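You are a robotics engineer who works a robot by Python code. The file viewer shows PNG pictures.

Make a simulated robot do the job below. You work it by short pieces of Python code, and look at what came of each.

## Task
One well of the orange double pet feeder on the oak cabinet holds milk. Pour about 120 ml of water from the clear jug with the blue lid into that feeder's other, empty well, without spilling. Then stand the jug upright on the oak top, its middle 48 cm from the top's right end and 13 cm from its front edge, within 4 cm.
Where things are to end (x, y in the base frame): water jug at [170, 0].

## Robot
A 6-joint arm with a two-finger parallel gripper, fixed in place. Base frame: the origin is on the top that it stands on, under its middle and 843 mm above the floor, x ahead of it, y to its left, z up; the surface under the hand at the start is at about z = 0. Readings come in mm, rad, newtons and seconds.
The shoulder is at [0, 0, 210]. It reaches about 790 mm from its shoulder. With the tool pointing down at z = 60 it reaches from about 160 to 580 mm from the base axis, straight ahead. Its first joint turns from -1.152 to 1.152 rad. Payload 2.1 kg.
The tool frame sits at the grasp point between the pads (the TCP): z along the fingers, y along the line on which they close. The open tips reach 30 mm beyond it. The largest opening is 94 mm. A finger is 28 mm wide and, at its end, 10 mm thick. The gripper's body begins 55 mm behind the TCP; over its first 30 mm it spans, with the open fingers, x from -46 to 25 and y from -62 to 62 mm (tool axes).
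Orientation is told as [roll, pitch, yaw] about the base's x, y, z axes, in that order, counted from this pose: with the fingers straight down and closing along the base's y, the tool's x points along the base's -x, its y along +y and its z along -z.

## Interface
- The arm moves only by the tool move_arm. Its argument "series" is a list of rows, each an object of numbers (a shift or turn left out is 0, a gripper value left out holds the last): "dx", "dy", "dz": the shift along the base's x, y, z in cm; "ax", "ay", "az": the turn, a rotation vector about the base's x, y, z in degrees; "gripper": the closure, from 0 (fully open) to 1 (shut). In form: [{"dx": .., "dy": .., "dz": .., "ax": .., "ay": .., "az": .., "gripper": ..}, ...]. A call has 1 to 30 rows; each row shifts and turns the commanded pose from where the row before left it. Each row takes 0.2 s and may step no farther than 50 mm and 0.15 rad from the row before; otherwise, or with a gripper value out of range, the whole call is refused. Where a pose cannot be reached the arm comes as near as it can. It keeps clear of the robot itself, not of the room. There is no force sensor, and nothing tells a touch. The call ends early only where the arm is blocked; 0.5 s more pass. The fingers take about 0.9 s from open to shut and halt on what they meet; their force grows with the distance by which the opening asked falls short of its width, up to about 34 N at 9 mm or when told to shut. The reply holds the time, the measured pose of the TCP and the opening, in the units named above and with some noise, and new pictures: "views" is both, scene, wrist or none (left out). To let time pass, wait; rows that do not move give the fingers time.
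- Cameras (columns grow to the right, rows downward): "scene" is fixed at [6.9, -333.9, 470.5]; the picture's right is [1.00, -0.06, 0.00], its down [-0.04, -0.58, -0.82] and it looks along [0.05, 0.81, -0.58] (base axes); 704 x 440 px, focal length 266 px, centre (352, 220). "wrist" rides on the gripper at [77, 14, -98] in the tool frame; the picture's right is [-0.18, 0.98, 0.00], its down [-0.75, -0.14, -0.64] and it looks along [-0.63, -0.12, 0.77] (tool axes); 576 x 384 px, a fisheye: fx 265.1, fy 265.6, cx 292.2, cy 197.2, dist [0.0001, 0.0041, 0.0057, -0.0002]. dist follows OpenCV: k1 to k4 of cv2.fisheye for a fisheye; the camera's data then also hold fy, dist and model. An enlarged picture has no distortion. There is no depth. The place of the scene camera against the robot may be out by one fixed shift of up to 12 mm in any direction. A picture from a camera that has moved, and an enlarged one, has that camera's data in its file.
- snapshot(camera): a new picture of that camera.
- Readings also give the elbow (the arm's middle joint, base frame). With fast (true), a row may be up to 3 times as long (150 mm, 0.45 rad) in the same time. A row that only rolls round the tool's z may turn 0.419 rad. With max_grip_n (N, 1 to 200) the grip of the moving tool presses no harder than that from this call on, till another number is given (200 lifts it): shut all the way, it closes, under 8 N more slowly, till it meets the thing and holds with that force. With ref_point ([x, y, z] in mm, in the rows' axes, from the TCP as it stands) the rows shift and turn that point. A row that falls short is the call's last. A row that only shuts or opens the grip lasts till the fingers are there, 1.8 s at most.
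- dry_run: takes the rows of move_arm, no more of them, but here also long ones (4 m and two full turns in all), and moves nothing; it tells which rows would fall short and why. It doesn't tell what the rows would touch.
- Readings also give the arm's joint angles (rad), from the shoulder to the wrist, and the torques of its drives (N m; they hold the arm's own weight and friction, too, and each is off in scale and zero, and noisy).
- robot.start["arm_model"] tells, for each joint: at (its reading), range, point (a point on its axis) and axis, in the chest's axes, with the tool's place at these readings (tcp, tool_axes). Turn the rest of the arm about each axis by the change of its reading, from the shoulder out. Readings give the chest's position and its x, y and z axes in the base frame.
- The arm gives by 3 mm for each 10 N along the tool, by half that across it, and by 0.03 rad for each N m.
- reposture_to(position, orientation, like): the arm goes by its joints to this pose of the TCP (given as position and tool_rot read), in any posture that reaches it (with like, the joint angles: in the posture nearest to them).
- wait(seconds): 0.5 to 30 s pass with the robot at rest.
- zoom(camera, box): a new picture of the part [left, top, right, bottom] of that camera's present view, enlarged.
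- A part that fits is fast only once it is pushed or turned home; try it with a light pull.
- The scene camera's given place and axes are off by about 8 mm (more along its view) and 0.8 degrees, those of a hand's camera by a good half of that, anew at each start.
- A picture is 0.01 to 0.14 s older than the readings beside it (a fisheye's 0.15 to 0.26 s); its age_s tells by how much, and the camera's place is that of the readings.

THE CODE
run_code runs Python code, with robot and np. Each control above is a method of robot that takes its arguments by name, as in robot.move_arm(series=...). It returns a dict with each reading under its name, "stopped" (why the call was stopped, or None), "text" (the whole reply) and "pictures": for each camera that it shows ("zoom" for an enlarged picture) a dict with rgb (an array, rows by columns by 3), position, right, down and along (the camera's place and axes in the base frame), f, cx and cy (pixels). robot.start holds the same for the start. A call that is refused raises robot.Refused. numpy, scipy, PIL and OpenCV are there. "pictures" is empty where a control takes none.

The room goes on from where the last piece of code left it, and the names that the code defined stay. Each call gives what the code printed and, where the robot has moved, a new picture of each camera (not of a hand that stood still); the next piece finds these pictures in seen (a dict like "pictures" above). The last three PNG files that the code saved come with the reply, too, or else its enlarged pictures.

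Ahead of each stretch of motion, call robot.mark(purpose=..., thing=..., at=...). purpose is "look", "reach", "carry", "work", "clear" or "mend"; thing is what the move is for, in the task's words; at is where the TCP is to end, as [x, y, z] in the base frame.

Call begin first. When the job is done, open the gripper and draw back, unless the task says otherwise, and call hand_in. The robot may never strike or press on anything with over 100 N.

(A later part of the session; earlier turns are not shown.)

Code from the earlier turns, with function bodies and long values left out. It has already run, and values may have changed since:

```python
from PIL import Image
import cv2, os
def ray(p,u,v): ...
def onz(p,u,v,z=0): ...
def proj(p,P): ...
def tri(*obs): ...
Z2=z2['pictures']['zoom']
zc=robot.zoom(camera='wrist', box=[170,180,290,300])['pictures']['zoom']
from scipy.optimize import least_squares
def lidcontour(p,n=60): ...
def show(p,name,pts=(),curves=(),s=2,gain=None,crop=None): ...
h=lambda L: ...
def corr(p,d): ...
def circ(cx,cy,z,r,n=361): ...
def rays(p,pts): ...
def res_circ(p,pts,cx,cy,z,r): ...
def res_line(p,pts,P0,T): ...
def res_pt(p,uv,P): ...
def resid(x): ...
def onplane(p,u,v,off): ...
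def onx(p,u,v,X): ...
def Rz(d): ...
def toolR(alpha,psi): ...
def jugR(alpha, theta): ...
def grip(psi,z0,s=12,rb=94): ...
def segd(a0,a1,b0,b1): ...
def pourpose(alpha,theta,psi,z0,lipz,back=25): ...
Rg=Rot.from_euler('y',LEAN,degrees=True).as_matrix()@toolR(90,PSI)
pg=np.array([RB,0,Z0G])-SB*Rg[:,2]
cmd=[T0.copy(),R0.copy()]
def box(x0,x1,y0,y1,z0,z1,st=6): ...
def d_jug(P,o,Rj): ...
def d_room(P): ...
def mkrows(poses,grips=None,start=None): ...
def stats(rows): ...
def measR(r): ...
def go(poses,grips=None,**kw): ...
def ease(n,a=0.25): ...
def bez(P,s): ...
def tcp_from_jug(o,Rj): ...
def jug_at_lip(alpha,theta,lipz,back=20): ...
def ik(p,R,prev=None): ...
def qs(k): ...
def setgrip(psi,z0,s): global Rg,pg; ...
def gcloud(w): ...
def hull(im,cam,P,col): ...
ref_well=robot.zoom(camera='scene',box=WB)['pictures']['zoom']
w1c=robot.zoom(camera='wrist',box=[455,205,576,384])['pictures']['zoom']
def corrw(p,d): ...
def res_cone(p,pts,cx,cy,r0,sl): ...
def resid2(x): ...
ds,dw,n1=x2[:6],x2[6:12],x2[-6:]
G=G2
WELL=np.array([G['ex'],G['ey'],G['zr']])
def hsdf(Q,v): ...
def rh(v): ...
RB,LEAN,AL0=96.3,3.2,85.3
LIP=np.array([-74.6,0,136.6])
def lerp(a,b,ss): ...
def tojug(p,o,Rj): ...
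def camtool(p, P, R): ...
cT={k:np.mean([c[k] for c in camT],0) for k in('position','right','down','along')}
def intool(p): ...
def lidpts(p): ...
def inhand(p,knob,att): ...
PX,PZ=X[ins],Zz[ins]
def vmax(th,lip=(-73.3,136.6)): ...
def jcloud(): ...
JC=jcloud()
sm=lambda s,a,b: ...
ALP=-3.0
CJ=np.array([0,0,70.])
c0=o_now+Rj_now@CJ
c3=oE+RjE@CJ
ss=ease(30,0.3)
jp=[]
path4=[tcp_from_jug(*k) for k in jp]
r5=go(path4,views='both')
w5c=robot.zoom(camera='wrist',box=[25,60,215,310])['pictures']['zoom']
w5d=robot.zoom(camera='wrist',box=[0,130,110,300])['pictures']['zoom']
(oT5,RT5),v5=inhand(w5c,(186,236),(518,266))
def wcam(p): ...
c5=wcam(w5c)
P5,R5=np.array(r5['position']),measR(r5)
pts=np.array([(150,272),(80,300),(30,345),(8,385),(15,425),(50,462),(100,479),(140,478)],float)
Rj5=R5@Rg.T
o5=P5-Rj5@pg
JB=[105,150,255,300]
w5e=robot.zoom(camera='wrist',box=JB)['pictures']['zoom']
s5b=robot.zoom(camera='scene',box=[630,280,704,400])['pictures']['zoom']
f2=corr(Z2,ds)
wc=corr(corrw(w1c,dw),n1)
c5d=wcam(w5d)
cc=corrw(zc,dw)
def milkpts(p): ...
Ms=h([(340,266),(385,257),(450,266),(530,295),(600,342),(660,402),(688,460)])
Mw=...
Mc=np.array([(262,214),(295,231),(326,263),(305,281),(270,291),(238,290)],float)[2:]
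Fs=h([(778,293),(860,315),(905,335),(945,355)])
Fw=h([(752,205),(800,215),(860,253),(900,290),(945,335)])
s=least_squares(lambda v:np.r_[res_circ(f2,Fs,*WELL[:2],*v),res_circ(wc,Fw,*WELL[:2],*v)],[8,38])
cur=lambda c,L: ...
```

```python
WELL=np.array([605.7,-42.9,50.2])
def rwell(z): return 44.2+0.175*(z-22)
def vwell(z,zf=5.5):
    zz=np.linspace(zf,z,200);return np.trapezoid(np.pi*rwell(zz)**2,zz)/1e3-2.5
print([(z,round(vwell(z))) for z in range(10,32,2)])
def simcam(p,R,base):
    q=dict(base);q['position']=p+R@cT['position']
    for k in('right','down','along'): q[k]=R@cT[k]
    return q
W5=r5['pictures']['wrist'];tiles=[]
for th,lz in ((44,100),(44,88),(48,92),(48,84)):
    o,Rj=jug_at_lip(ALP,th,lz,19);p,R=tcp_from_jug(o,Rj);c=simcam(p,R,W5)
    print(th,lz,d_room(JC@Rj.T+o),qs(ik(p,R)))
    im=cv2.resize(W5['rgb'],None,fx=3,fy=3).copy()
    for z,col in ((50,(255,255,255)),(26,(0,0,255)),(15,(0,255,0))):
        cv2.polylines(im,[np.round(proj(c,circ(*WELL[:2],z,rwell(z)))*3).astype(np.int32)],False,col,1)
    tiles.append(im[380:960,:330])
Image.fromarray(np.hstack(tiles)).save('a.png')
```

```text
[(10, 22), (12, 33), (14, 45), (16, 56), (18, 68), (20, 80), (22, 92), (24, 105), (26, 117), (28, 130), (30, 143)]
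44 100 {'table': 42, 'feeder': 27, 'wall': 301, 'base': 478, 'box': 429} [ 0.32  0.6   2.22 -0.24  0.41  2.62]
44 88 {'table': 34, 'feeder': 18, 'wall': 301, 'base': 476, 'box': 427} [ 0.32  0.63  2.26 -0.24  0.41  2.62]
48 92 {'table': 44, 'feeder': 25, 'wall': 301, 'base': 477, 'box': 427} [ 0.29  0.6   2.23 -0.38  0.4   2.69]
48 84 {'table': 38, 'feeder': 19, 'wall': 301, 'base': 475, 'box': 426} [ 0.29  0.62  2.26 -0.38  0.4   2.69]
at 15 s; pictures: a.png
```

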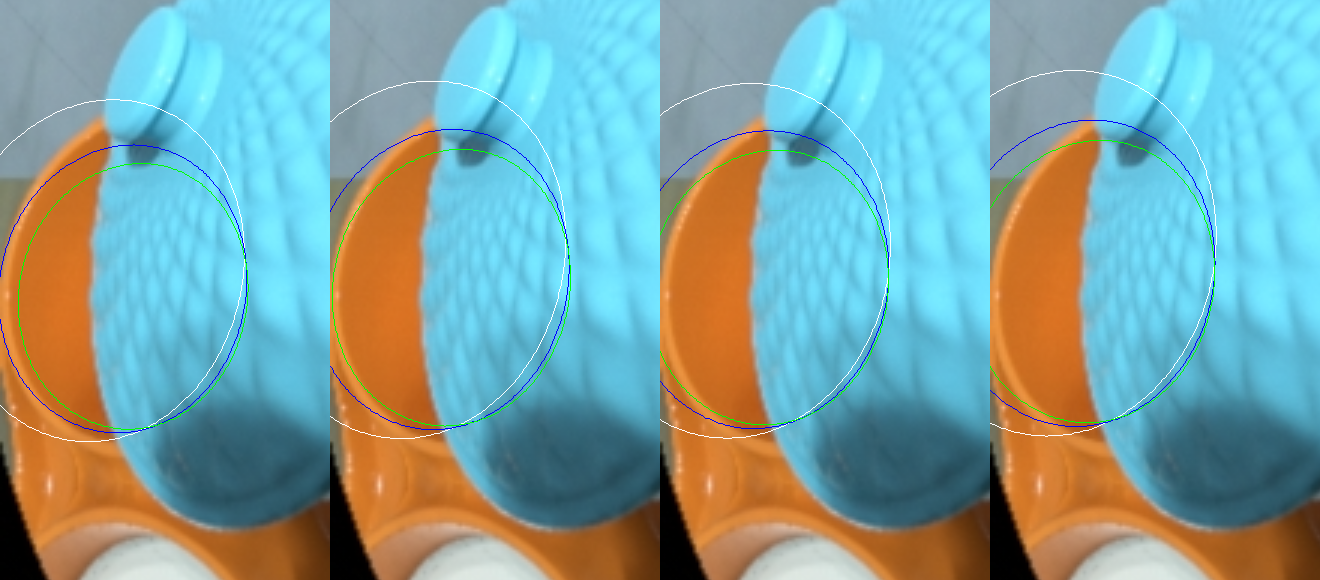

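```python
def pourpath(a,b,n,acc=0.35):
    return [tcp_from_jug(*jug_at_lip(ALP,*(np.array(a)*(1-s)+np.array(b)*s))) for s in ease(n,acc)]
Rj_now=cmd[1]@Rg.T;lip_now=cmd[0]-Rj_now@pg+Rj_now@LIP
def pourpose(th,lz,back):
    return tcp_from_jug(*jug_at_lip(ALP,th,lz,back))
WZ=[2,150,62,280];SZ=[615,275,704,345]
shots=[]
def shot():
    a=robot.zoom(camera='wrist',box=WZ);b=robot.zoom(camera='scene',box=SZ)
    shots.append((a.get('clock'),a['pictures']['zoom'],b['pictures']['zoom'],a));print('shot',a.get('clock'),b.get('clock'))
shot()
cur_=(44,94,18)
d0=cmd[0]-pourpose(33,108,20)[0]
ss_=ease(10,0.4);path5=[(p+d0*(1-s),R) for (p,R),s in zip(pourpath((33,108,20),cur_,10,0.4),ss_)]
robot.mark(purpose='work',thing='pour water from the jug into the empty well of the feeder',at=[round(float(v)) for v in path5[-1][0]])
r6=go(path5)
shot()
robot.wait(seconds=1.0);shot()
def sheet(idx,name):
    Image.fromarray(np.hstack([shots[i][1]['rgb'] for i in idx])).save(name+'w.png')
    Image.fromarray(np.hstack([shots[i][2]['rgb'] for i in idx])).save(name+'s.png')
sheet([-2,-1],'a')
```

```text
shot None None
stopped None t 17.3 pos [584.1, -213.8, 182.3] err [ 1.  -1.2 -0.3] roterr [ 0.12  0.37 -0.07] w 8.0 
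q [0.318, 0.62, 0.0, 2.234, -0.251, 0.421, 2.625] tq [-0.29, -13.05, 0.18, -7.79, 0.26, -2.17, 0.21]
shot None None
shot None None
at 18 s; pictures: scene, wrist, aw.png, as.png
```

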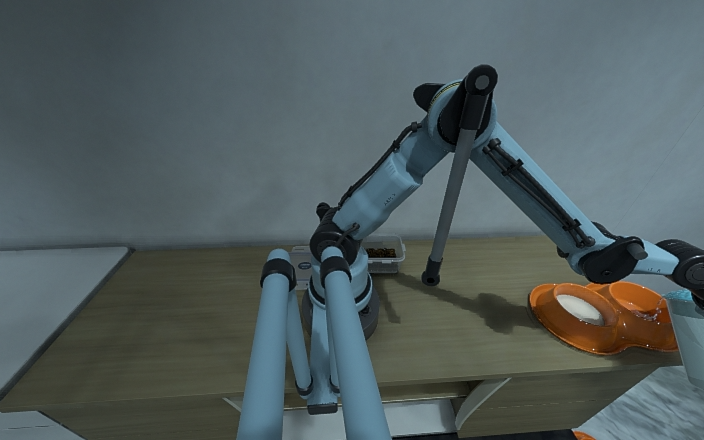

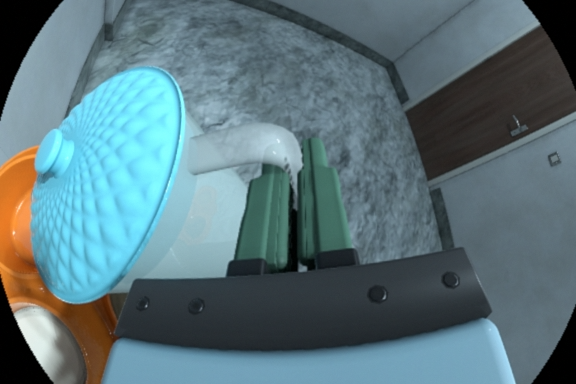

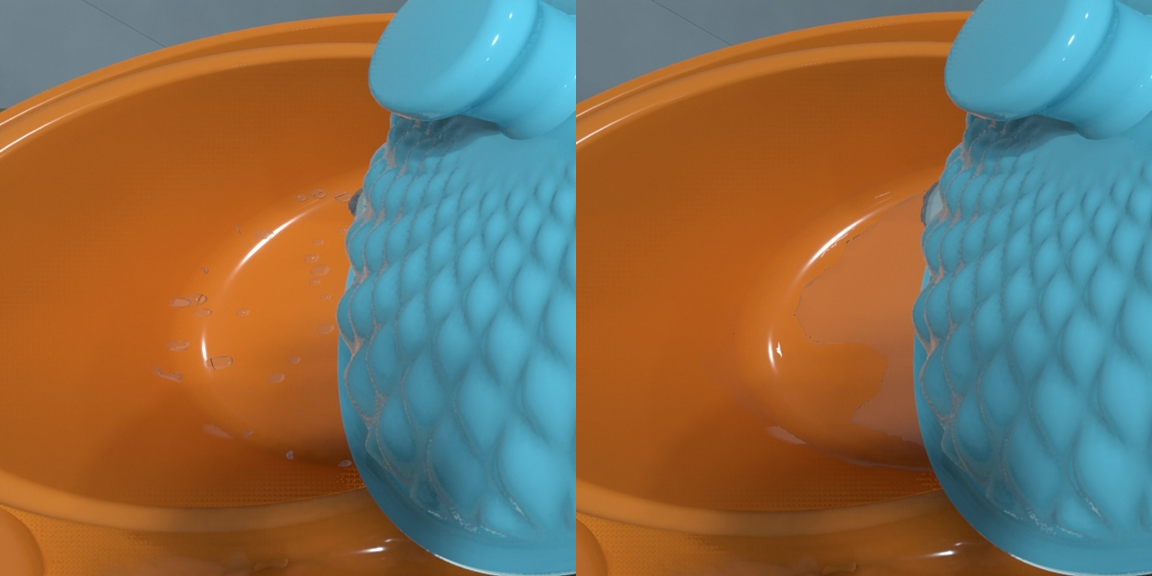

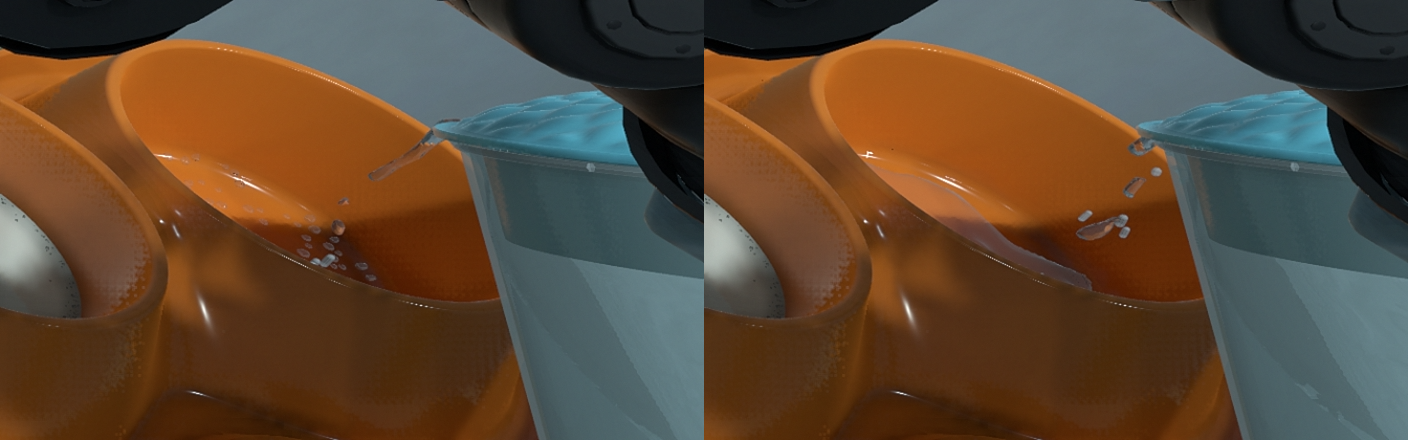

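```python
shot();print(shots[-1][3]['text'][:300],list(shots[-1][3].keys()))
show(shots[-1][1],'a.png');show(shots[-1][2],'b.png')
wj=robot.zoom(camera='wrist',box=JB)['pictures']['zoom'];show(wj,'c.png',gain=(90,190))
```

```text
shot None None
2.49 times; it has an f, cx and cy of its own ['stopped', 'text', '2.49 times; it has an f, cx and cy of its own', 'pictures']
at 23 s; pictures: a.png, b.png, c.png
```

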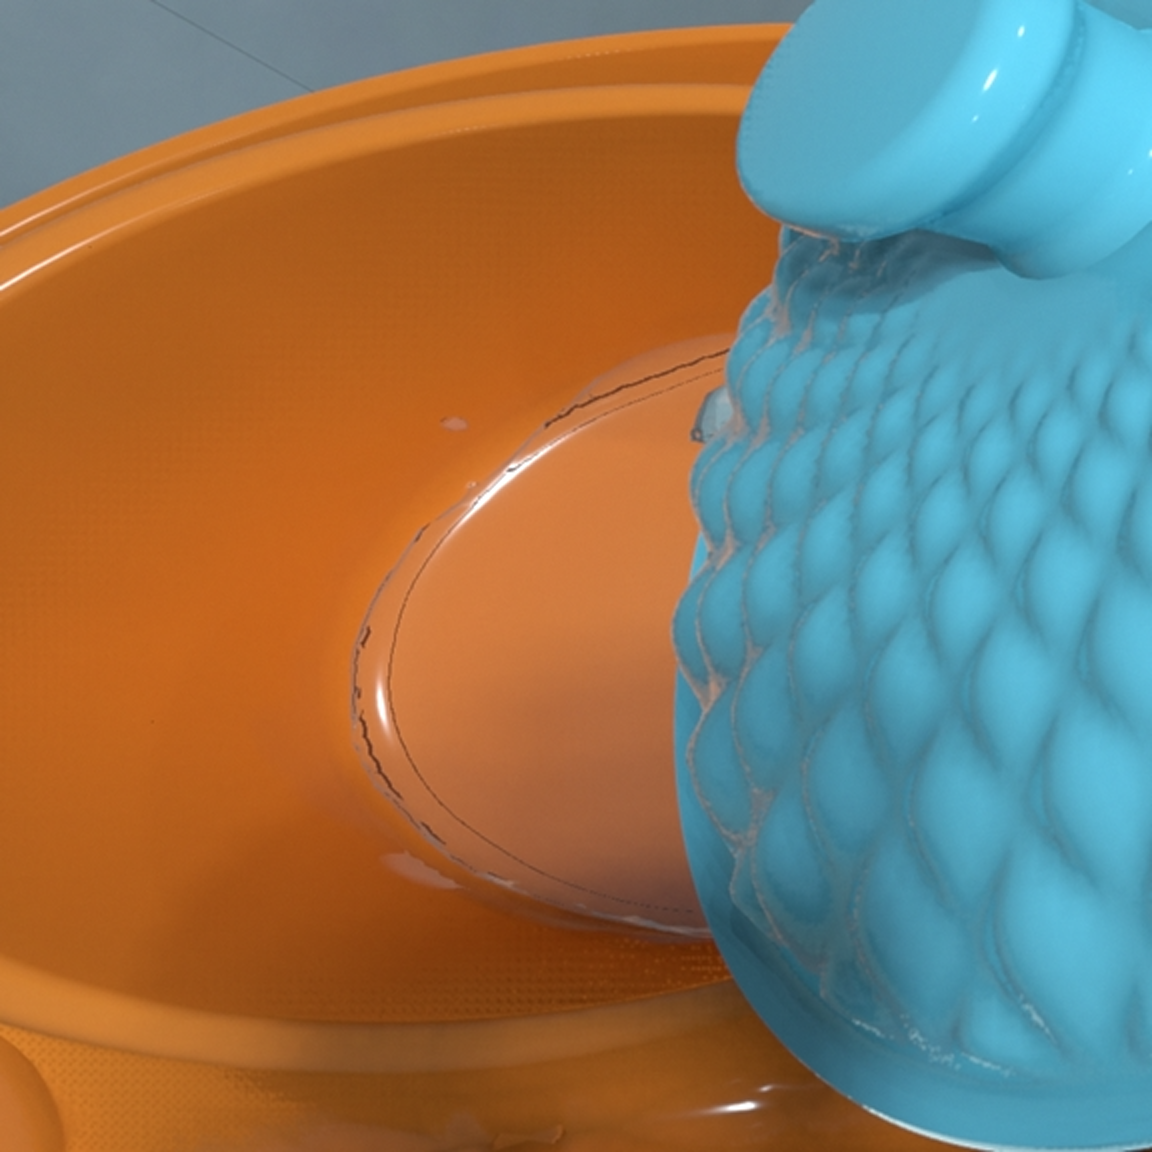

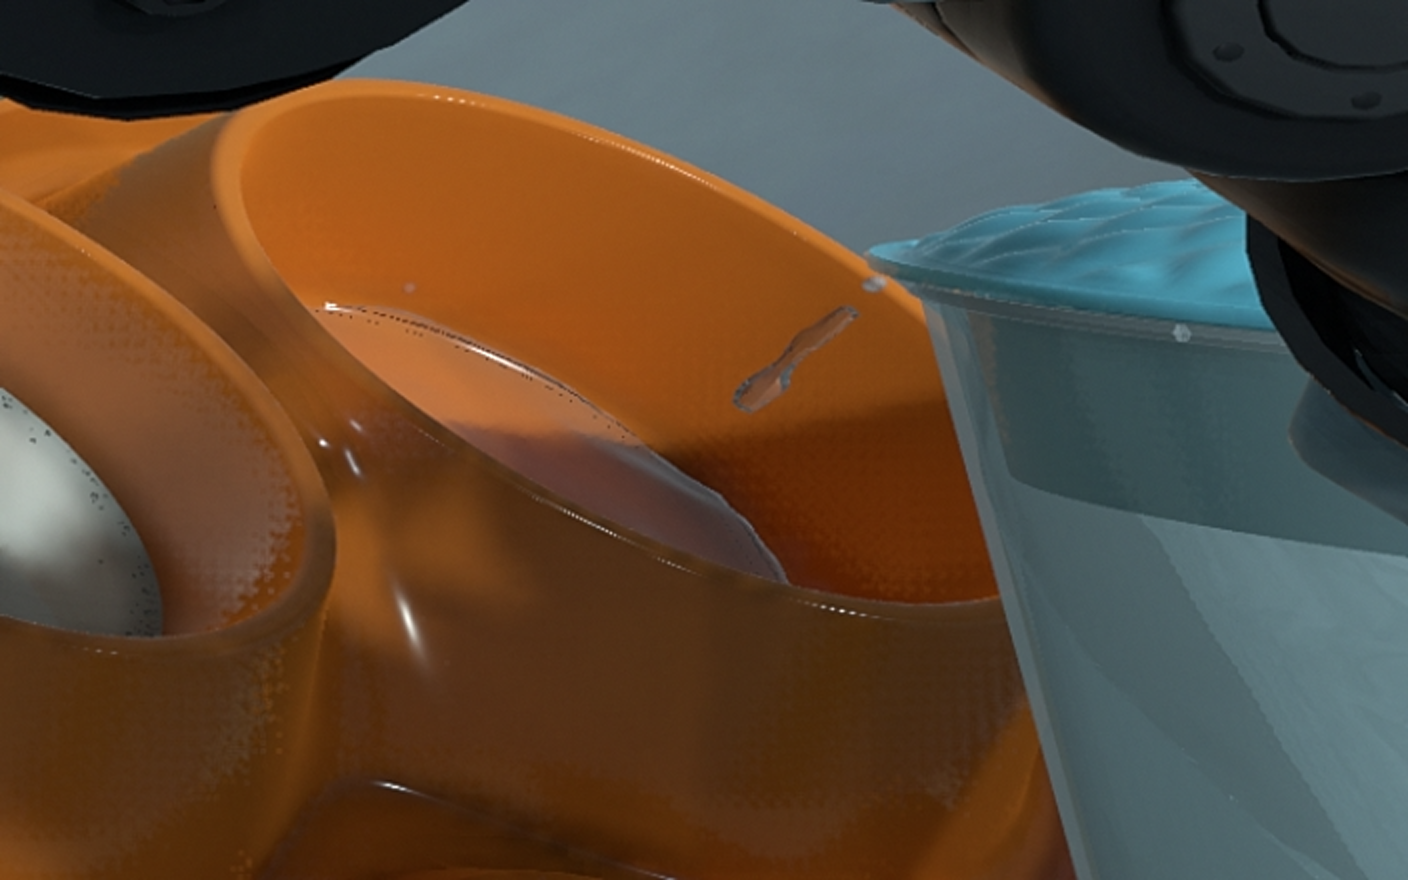

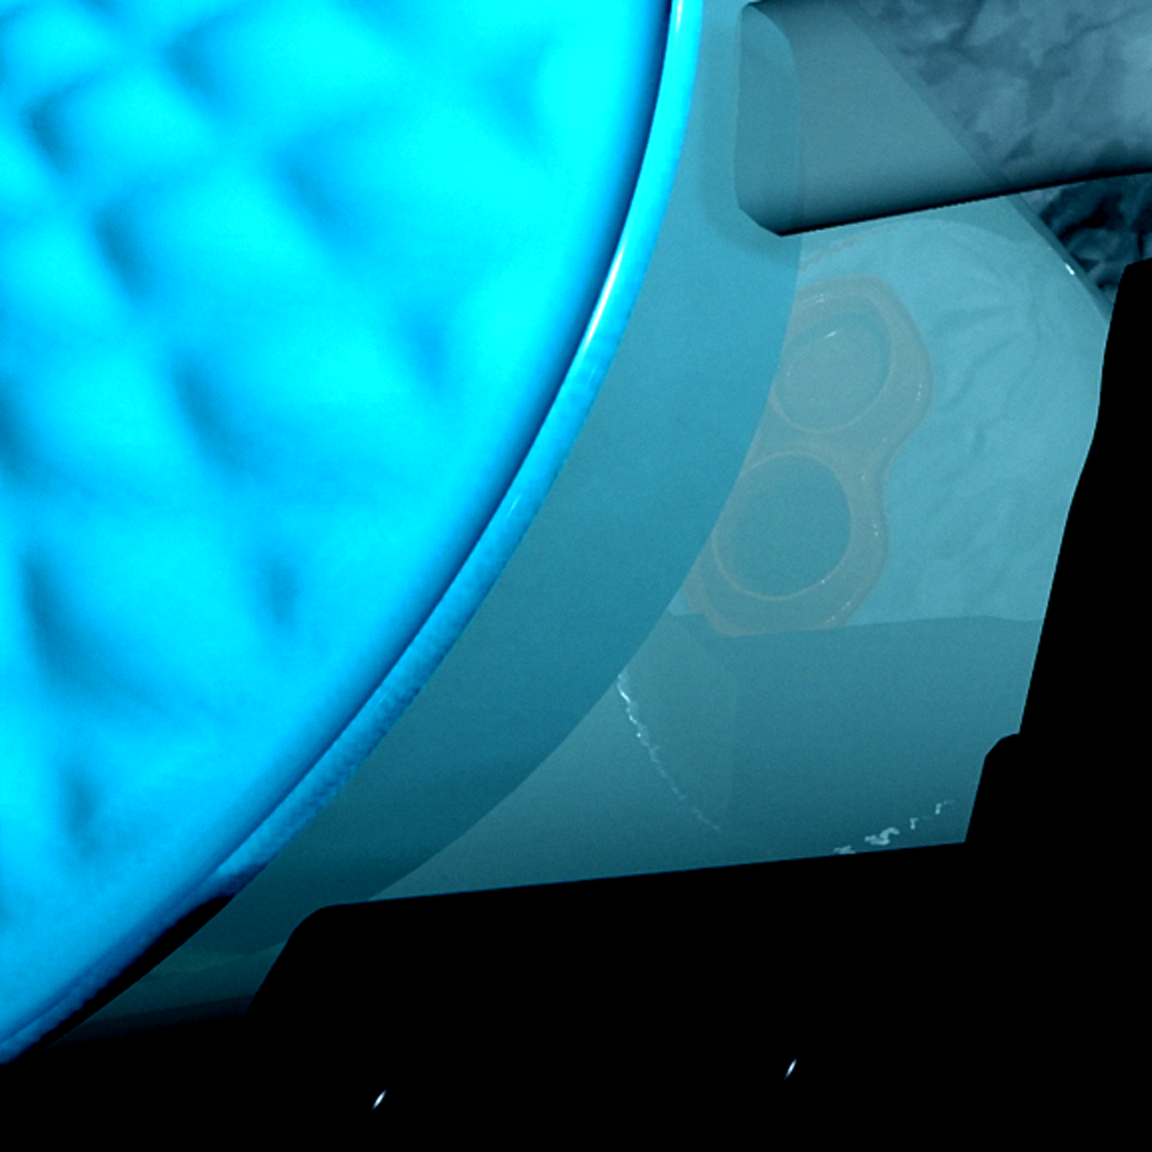

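```python
from scipy.ndimage import map_coordinates, gaussian_filter1d
ZS=np.arange(4,48,0.1)
def level(p,cam,c,azs):
    im=p['rgb'].astype(float);sig=im[...,2]/(im[...,0]+1);out=[]
    for az in azs:
        r=np.where(ZS>11,rwell(ZS),rwell(11)-(11-ZS)**2*0.17)
        P=np.stack([c[0]+r*np.cos(np.radians(az)),c[1]+r*np.sin(np.radians(az)),ZS],1);q=proj(cam,P)
        v=map_coordinates(sig,[q[:,1]-.5,q[:,0]-.5],order=1,mode='nearest')
        g=gaussian_filter1d(v,5,order=1);i=np.argmin(g[5:-15])+5;out.append(ZS[i])
    return np.array(out)
def lev_s(p): return level(p,corr(p,ds),(G['ex'],G['ey']),np.arange(15,86,5))
def lev_w(p): return level(p,corrw(p,dw),(606.3,-43.0),np.arange(45,116,5))
shot()
for sh_ in shots[-2:]:
    a_,b_=lev_s(sh_[2]),lev_w(sh_[1]);print(a_.round(1),b_.round(1),vwell(np.median(a_)),vwell(np.median(b_)))
p=shots[-1][2];show(p,'a.png',curves=[proj(corr(p,ds),circ(G['ex'],G['ey'],z,rwell(z))[:120]) for z in (12,26.4,50.2)])
p=shots[-1][1];show(p,'b.png',curves=[proj(corrw(p,dw),circ(606.3,-43,z,rwell(z))[10:200]) for z in (12,26.4,50.2)])
```

```text
shot None None
[ 7.8  8.   8.2  8.4  8.2  8.1  8.2  8.6  8.9  8.8  8.3  7.6  7.2  7.8
 10.9] [9.3 8.4 7.9 7.2 7.1 7.1 7.1 7.7 7.9 7.9 8.  8.  7.6 7.9 8.1] 12.143140942913226 10.499654350642864
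[ 9.4  8.9  8.4  8.3  8.4  8.3  8.4  8.6  8.6 14.   8.5  7.8  7.8  8.
 10.9] [8.2 8.8 8.5 7.  7.  6.9 8.6 8.6 8.7 9.  9.1 9.1 7.6 8.4 8.5] 13.241095601071176 13.790762586418406
at 26 s; pictures: a.png, b.png
```

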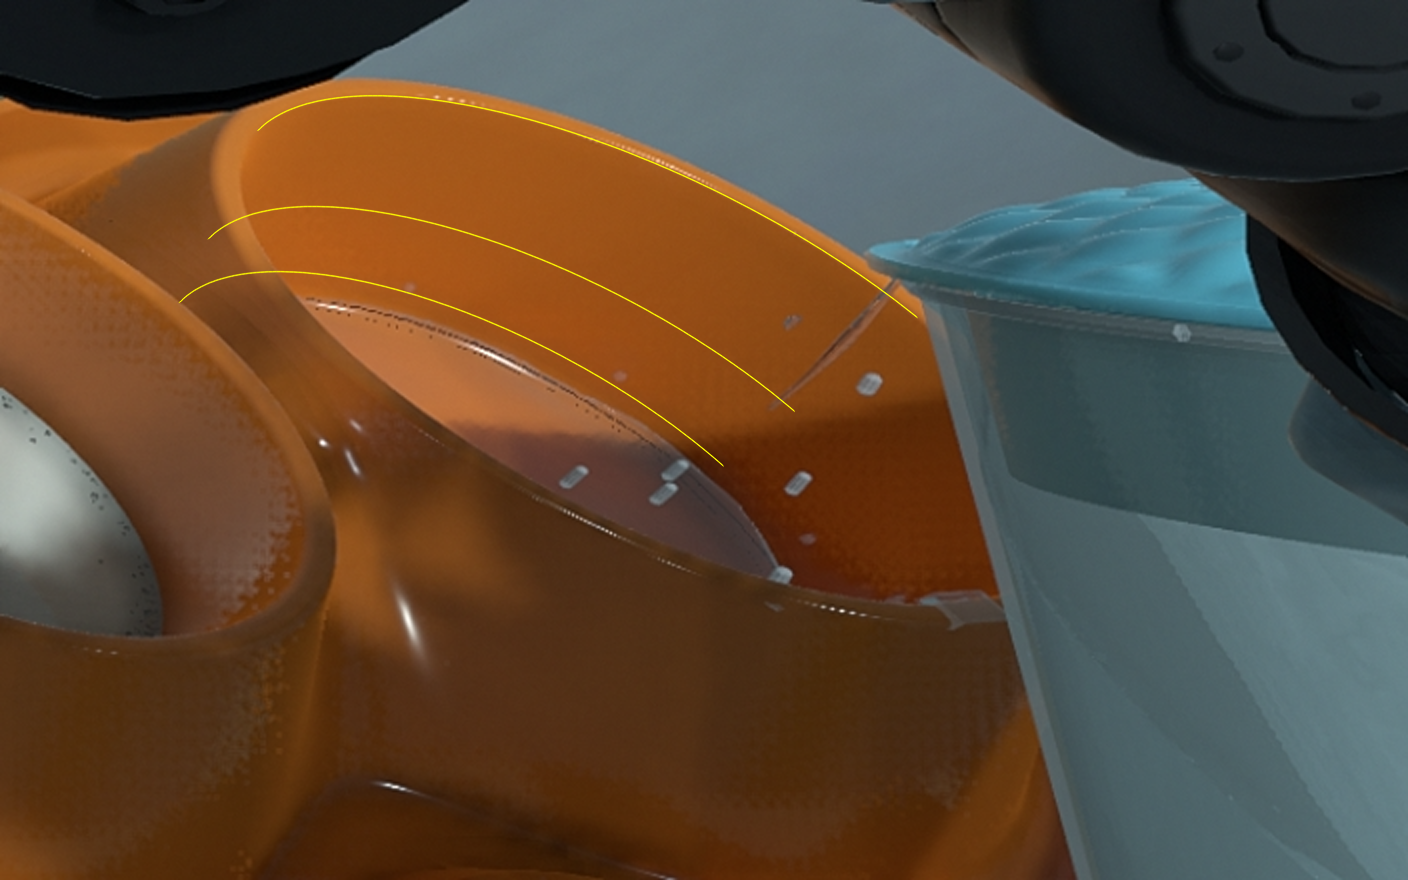

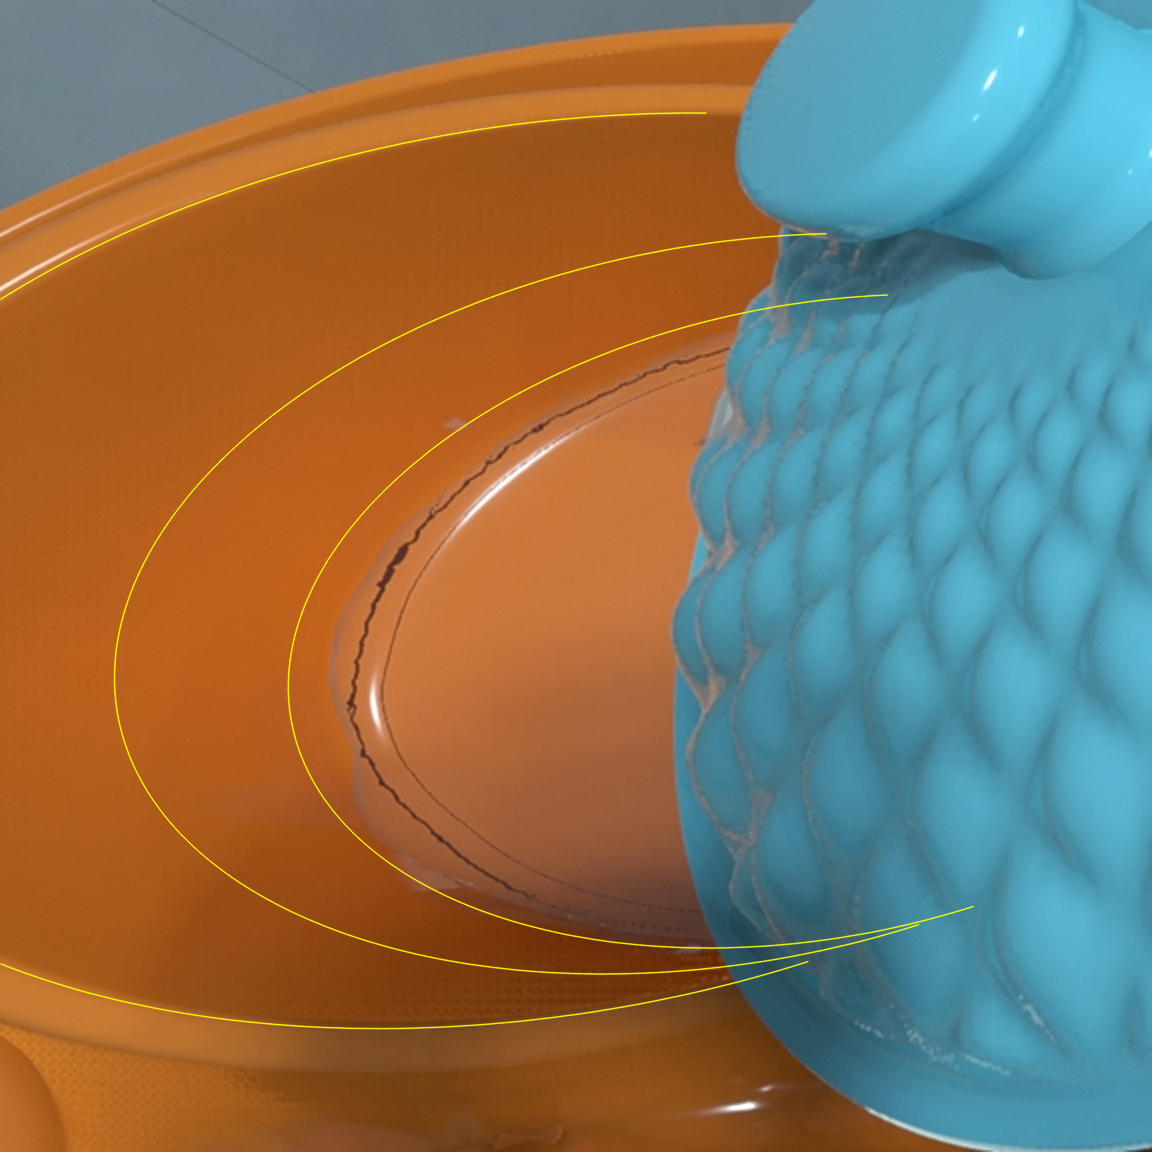

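```python
nx=(50.2,85,8)
stop_=(36,100,10)
pp=pourpath(cur_,nx,6,0.4);pb=pourpath(nx,stop_,6,0.4)
assert min(d_room(JC@Rj.T+o)['feeder'] for o,Rj in (jug_at_lip(ALP,*nx),jug_at_lip(ALP,*stop_),jug_at_lip(ALP,43,92,9)))>=8
robot.mark(purpose='work',thing='pour water from the jug into the empty well of the feeder',at=[round(float(v)) for v in pp[-1][0]])
r7=go(pp);t=r7['clock'];t0=t;log=[]
try:
    while True:
        b=robot.zoom(camera='scene',box=SZ)['pictures']['zoom'];a=robot.zoom(camera='wrist',box=WZ)['pictures']['zoom'];shots.append((t,a,b,None))
        zs,zw=np.median(lev_s(b)),np.median(lev_w(a));V=vwell((zs+zw)/2 if abs(zs-zw)<3 else zs)
        log.append((t,V));L=np.array(log[-4:]);Q=np.polyfit(L[:,0],L[:,1],1)[0] if len(L)>1 else 20
        Q=float(np.clip(Q,0,35));print(round(t,1),zs.round(1),zw.round(1),round(V),round(Q,1))
        if V+Q*0.95>=118 or t-t0>9: break
        t=robot.wait(seconds=0.5)['clock']
finally:
    r8=go(pb)
cur_=stop_
robot.wait(seconds=1.5);shot()
print(lev_s(shots[-1][2]).round(1),lev_w(shots[-1][1]).round(1),vwell(np.median(lev_s(shots[-1][2]))),vwell(np.median(lev_w(shots[-1][1]))))
n=len(log);idx=[-n-1,-n//2-1,-2,-1]
Image.fromarray(np.vstack([np.hstack([shots[i][2]['rgb'] for i in idx[:2]]),np.hstack([shots[i][2]['rgb'] for i in idx[2:]])])).save('a.png')
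p=shots[-1][2];show(p,'b.png',curves=[proj(corr(p,ds),circ(G['ex'],G['ey'],z,rwell(z))[:120]) for z in (26.4,50.2)])
p=shots[-1][1];show(p,'c.png',curves=[proj(corrw(p,dw),circ(606.3,-43,z,rwell(z))[10:200]) for z in (26.4,50.2)])
```

```text
stopped None t 27.5 pos [585.7, -191.9, 188.6] err [ 1.6  0.3 -0.9] roterr [-0.09  0.02 -0.27] w 8.0 
q [0.253, 0.604, 0.0, 2.257, -0.518, 0.415, 2.803] tq [-0.27, -12.99, 0.14, -7.97, -0.03, -1.85, 0.13]
27.5 16.7 13.1 60 20.0
28.1 20.5 8.6 83 35.0
28.8 21.3 21.2 88 20.6
29.4 23.4 23.8 102 20.1
stopped None t 30.9 pos [583.4, -215.3, 165.8] err [ 0.5  0.2 -0.6] roterr [-0.09  0.34  0.22] w 8.0 
q [0.351, 0.654, 0.0, 2.251, -0.031, 0.452, 2.527] tq [0.1, -13.13, 0.11, -7.69, 0.37, -1.89, 0.23]
shot None None
[25.8 25.8 25.8 25.8 25.7 13.5 25.7 25.7 25.7 25.7 25.7 23.7 21.  17.6
 15.8] [27.2 23.4 16.5 17.4 15.8 12.4  9.7  8.8  8.4  8.3  7.8  7.7  7.8  8.
  8.4] 115.34095713818888 15.442524476632862
at 32 s; pictures: scene, wrist, a.png, b.png, c.png
```

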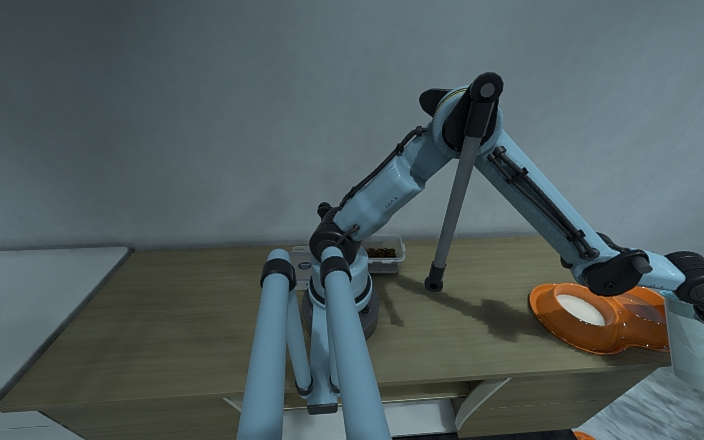

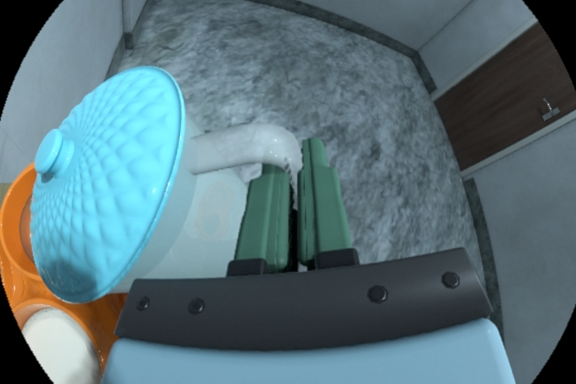

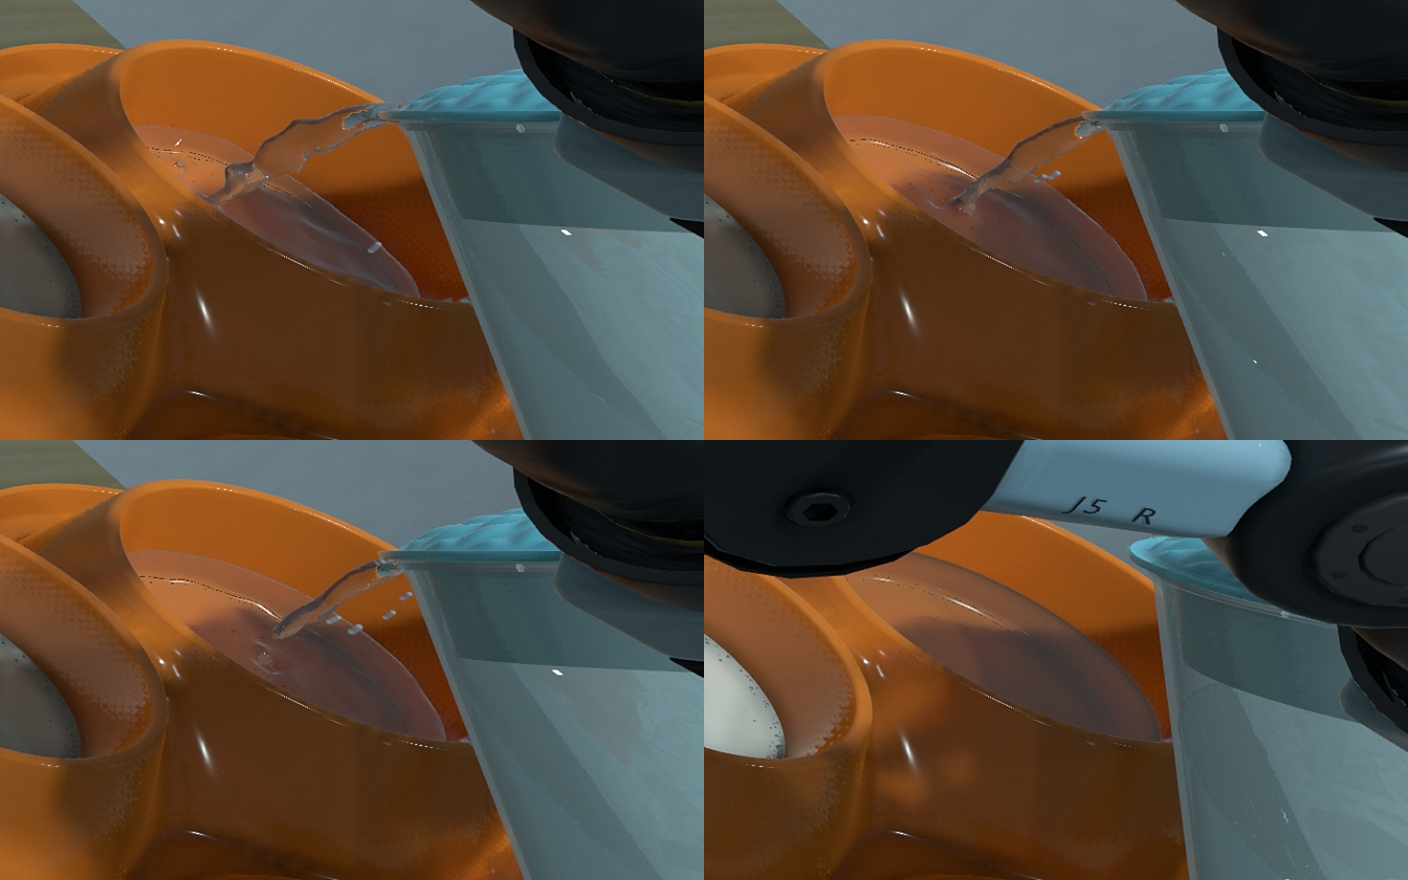

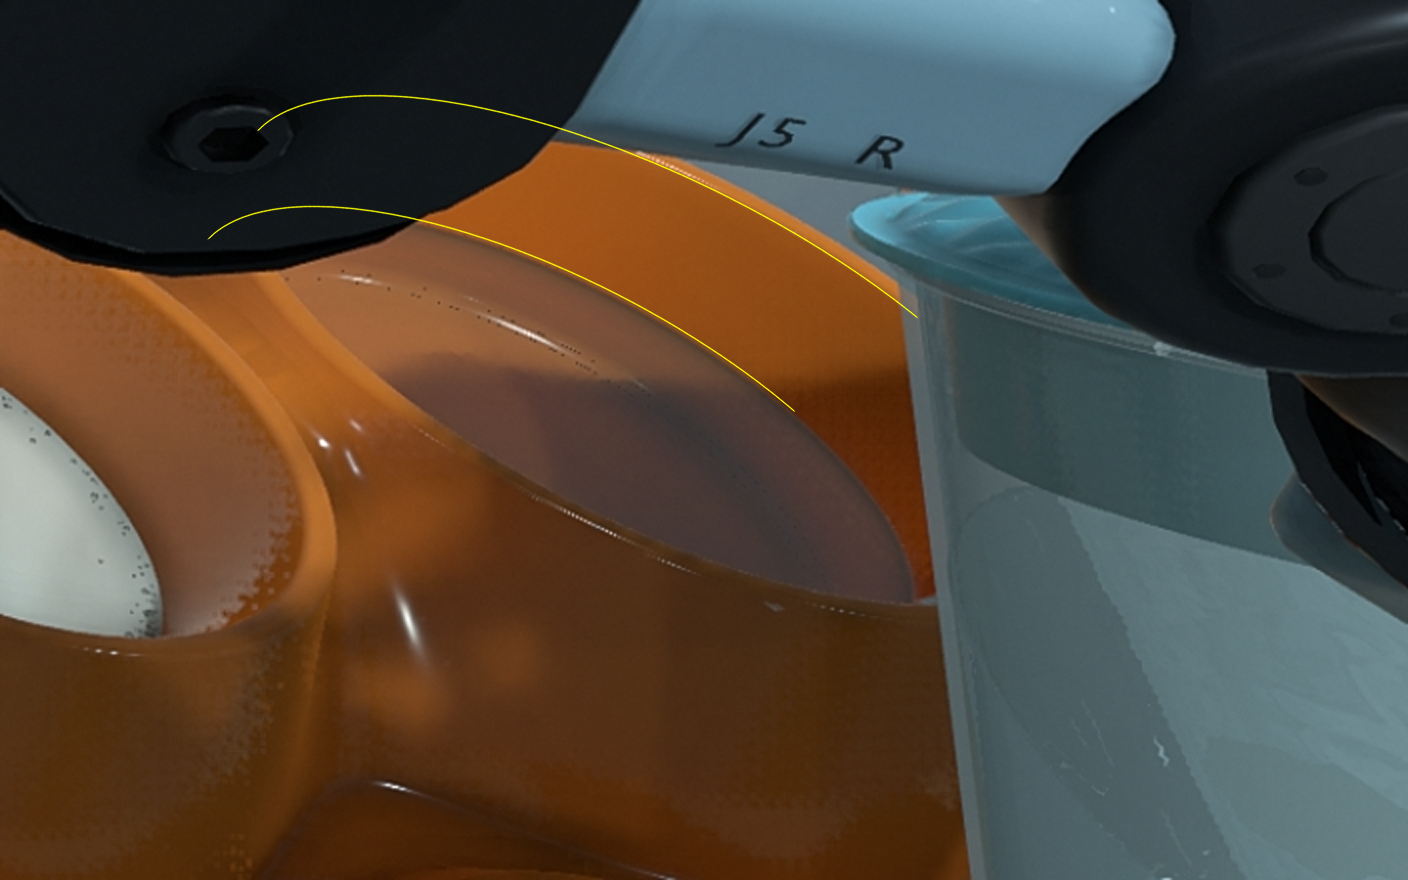

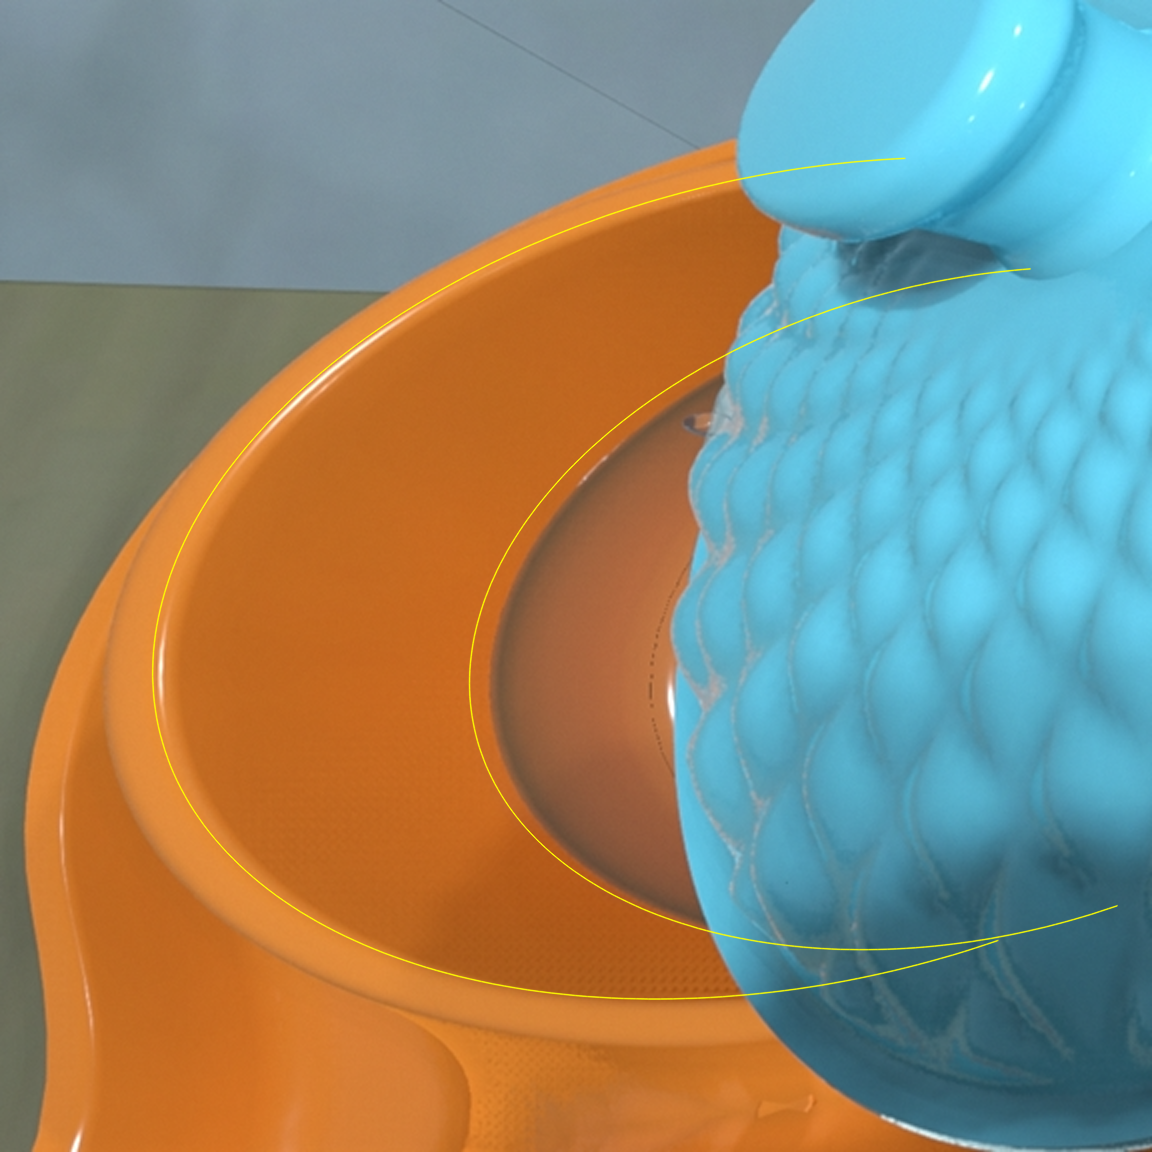

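```python
sA=shots[3];cw,cs_=corrw(sA[1],dw),corr(sA[2],ds)
fw=h([(720,371),(650,393),(560,440),(480,505),(420,578),(392,650),(393,720),(420,785),(480,845),(560,886),(690,911)])
fs=h([(345,318),(380,322),(423,330),(508,364),(556,390),(605,420),(625,433)])
rimw=h([(0,300),(180,207),(400,145),(600,117),(740,113),(0,960),(200,1015),(400,1026),(600,1003)])
s1=least_squares(lambda v:res_circ(cw,rimw,v[0],v[1],G['zr'],G['rr']),[606,-43]);print(s1.x,s1.fun.round(1))
s=least_squares(lambda v:np.r_[res_circ(cw,fw,*s1.x,*v),res_circ(cs_,fs,G['ex'],G['ey'],*v)],[5,36]);print('floor edge z,r',s.x,s.fun.round(1))
shot();zl_=np.median(lev_s(shots[-1][2])[:11]);print(zl_,[round(vwell(zl_,zf)) for zf in (4,5,5.5,6,7)])
sj=robot.zoom(camera='scene',box=[540,270,704,400])['pictures']['zoom'];show(sj,'a.png',gain=(0,190))
wj=robot.zoom(camera='wrist',box=[2,200,140,384])['pictures']['zoom'];show(wj,'b.png')
```

```text
[606.4476202  -43.11438294] [ 0.  -0.1  0.2  0.2  0.1 -0.  -0.2 -0.   0.5]
floor edge z,r [ 7.53645542 38.49244846] [ 0.7  0.3  0.3  0.5  0.3  0.1  0.  -0.2 -0.4 -0.6 -0.4  1.   0.4 -0.4
 -0.5 -0.4 -0.4 -0.4]
shot None None
25.699999999999925 [123, 118, 115, 113, 107]
at 32 s; pictures: a.png, b.png
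```

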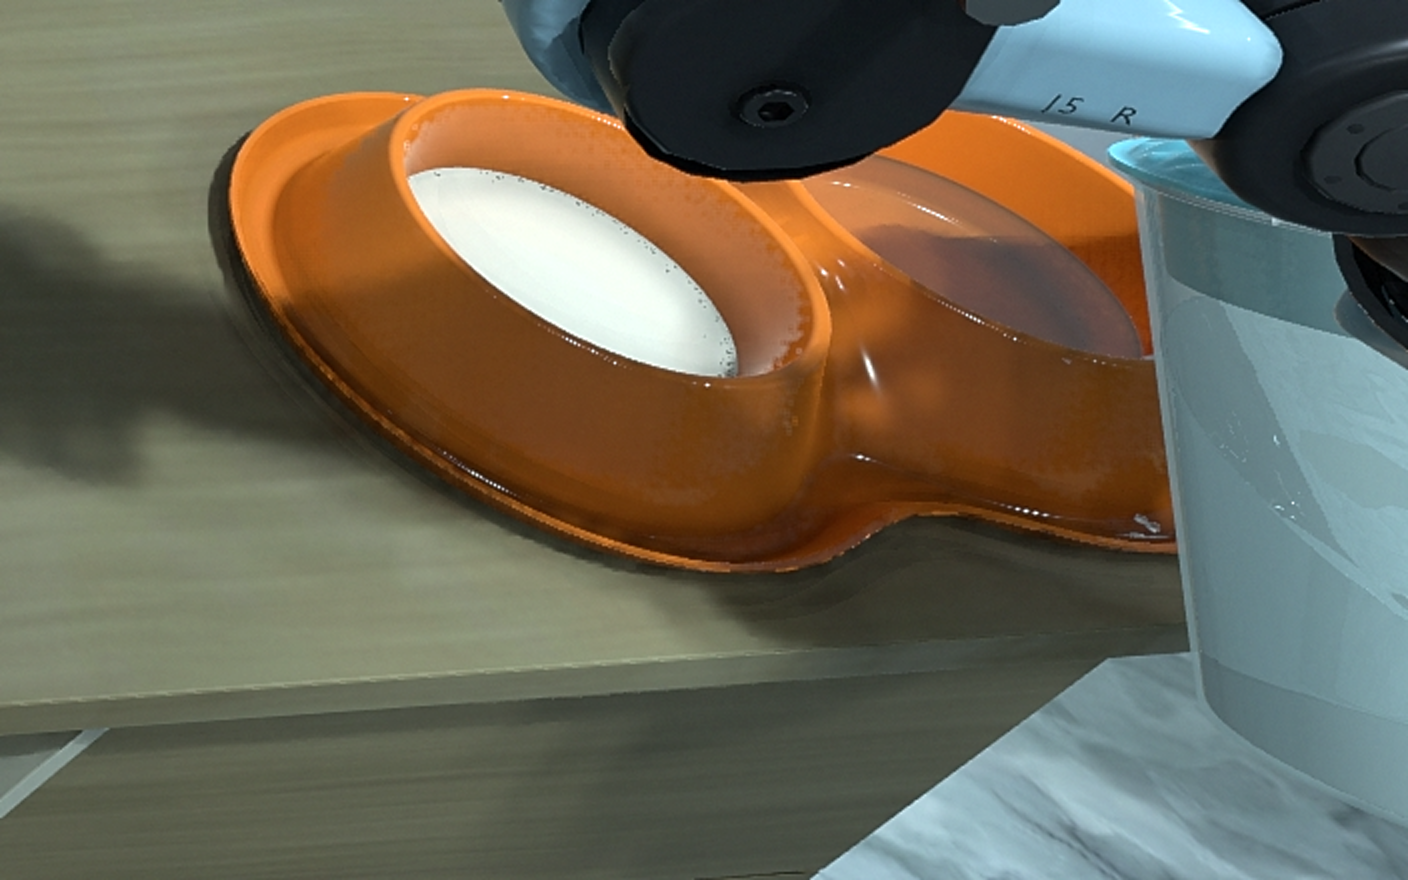

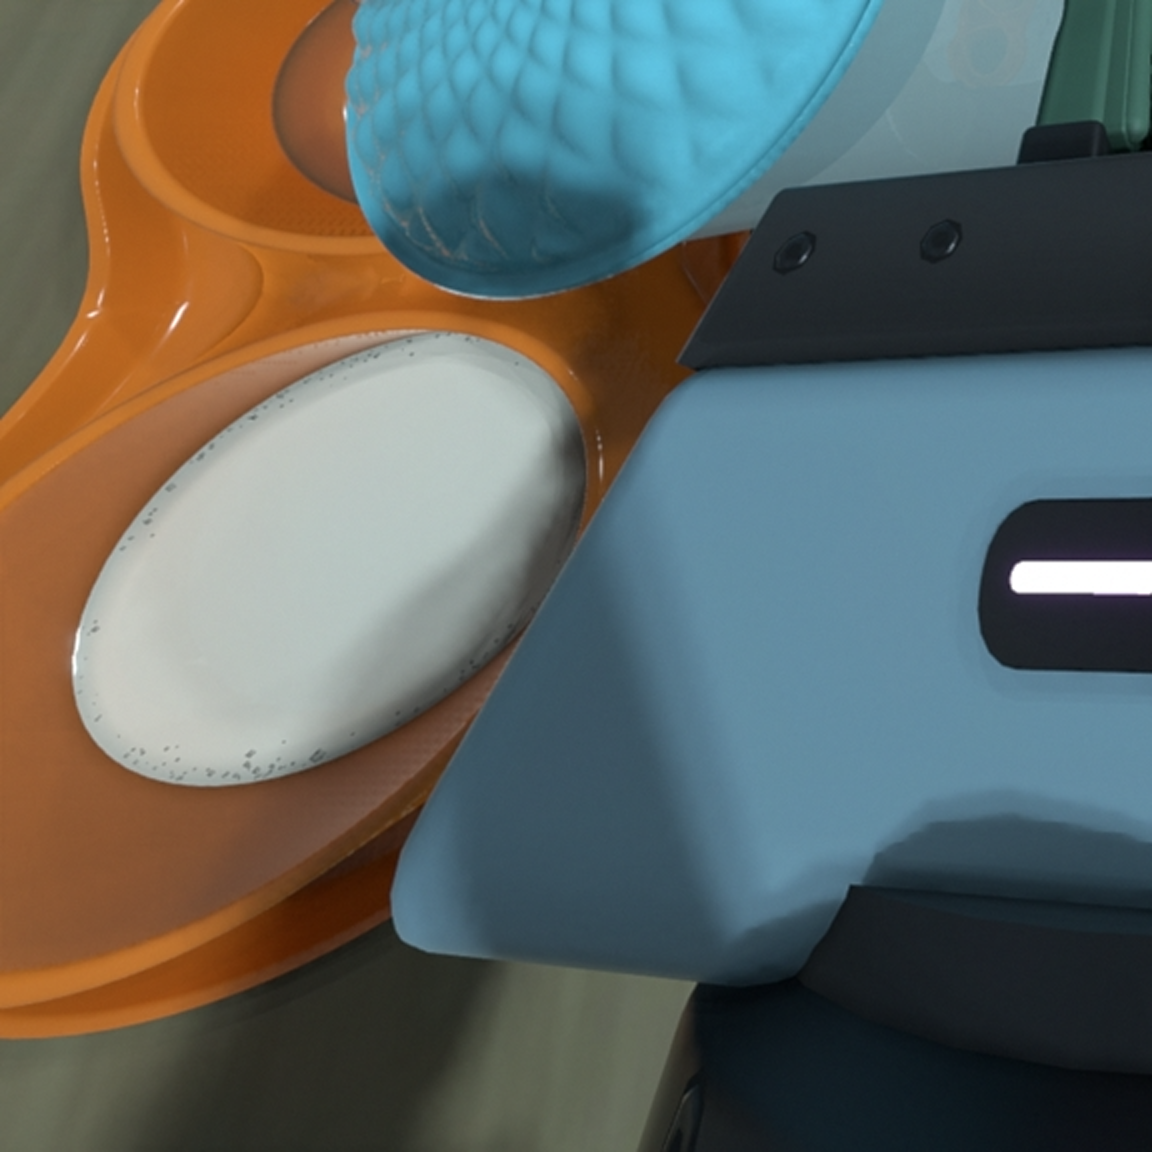

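```python
def jugpose(r):
    R=measR(r);Rj=R@Rg.T;return np.array(r['position'])-Rj@pg,Rj
def waterline(o,Rj,V):
    n=Rj[2,:];hh_=np.sort(PX*n[0]+PZ*n[2]);lev=hh_[int(V*1000)]
    t=np.linspace(0,2*np.pi,181);r0=G['rw']-G['sl']*G['zw'];c=np.cos(t)*n[0]+np.sin(t)*n[1]
    z=(lev-r0*c)/(n[2]+G['sl']*c);r=r0+G['sl']*z
    return np.stack([r*np.cos(t),r*np.sin(t),z],1)@Rj.T+o
o8,Rj8=jugpose(r8);o5,Rj5=jugpose(r5)
sk=robot.zoom(camera='scene',box=[630,280,704,400])['pictures']['zoom']
wk=robot.zoom(camera='wrist',box=JB)['pictures']['zoom']
def pair(p,cam,curves,gain,s,crop):
    show(p,'t1.png',gain=gain,s=s,crop=crop);show(p,'t2.png',gain=gain,s=s,crop=crop,curves=[proj(cam,c) for c in curves])
    return np.hstack([np.array(Image.open('t1.png')),np.array(Image.open('t2.png'))])
A1=pair(s5b,corr(s5b,ds),[waterline(o5,Rj5,600)],(60,140),3,(575,90,704,380))
A2=pair(sk,corr(sk,ds),[waterline(o8,Rj8,V) for V in (480,)],(60,140),3,(560,90,704,380))
B1=pair(w5e,corrw(w5e,dw),[waterline(o5,Rj5,600)],(110,170),2,(250,80,576,460))
B2=pair(wk,corrw(wk,dw),[waterline(o8,Rj8,V) for V in (480,)],(115,180),2,(250,80,576,460))
os.remove('t1.png');os.remove('t2.png')
Image.fromarray(np.hstack([A1,A2])).save('a.png');Image.fromarray(B1).save('b.png');Image.fromarray(B2).save('c.png')
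```

```text
at 32 s; pictures: a.png, b.png, c.png
```

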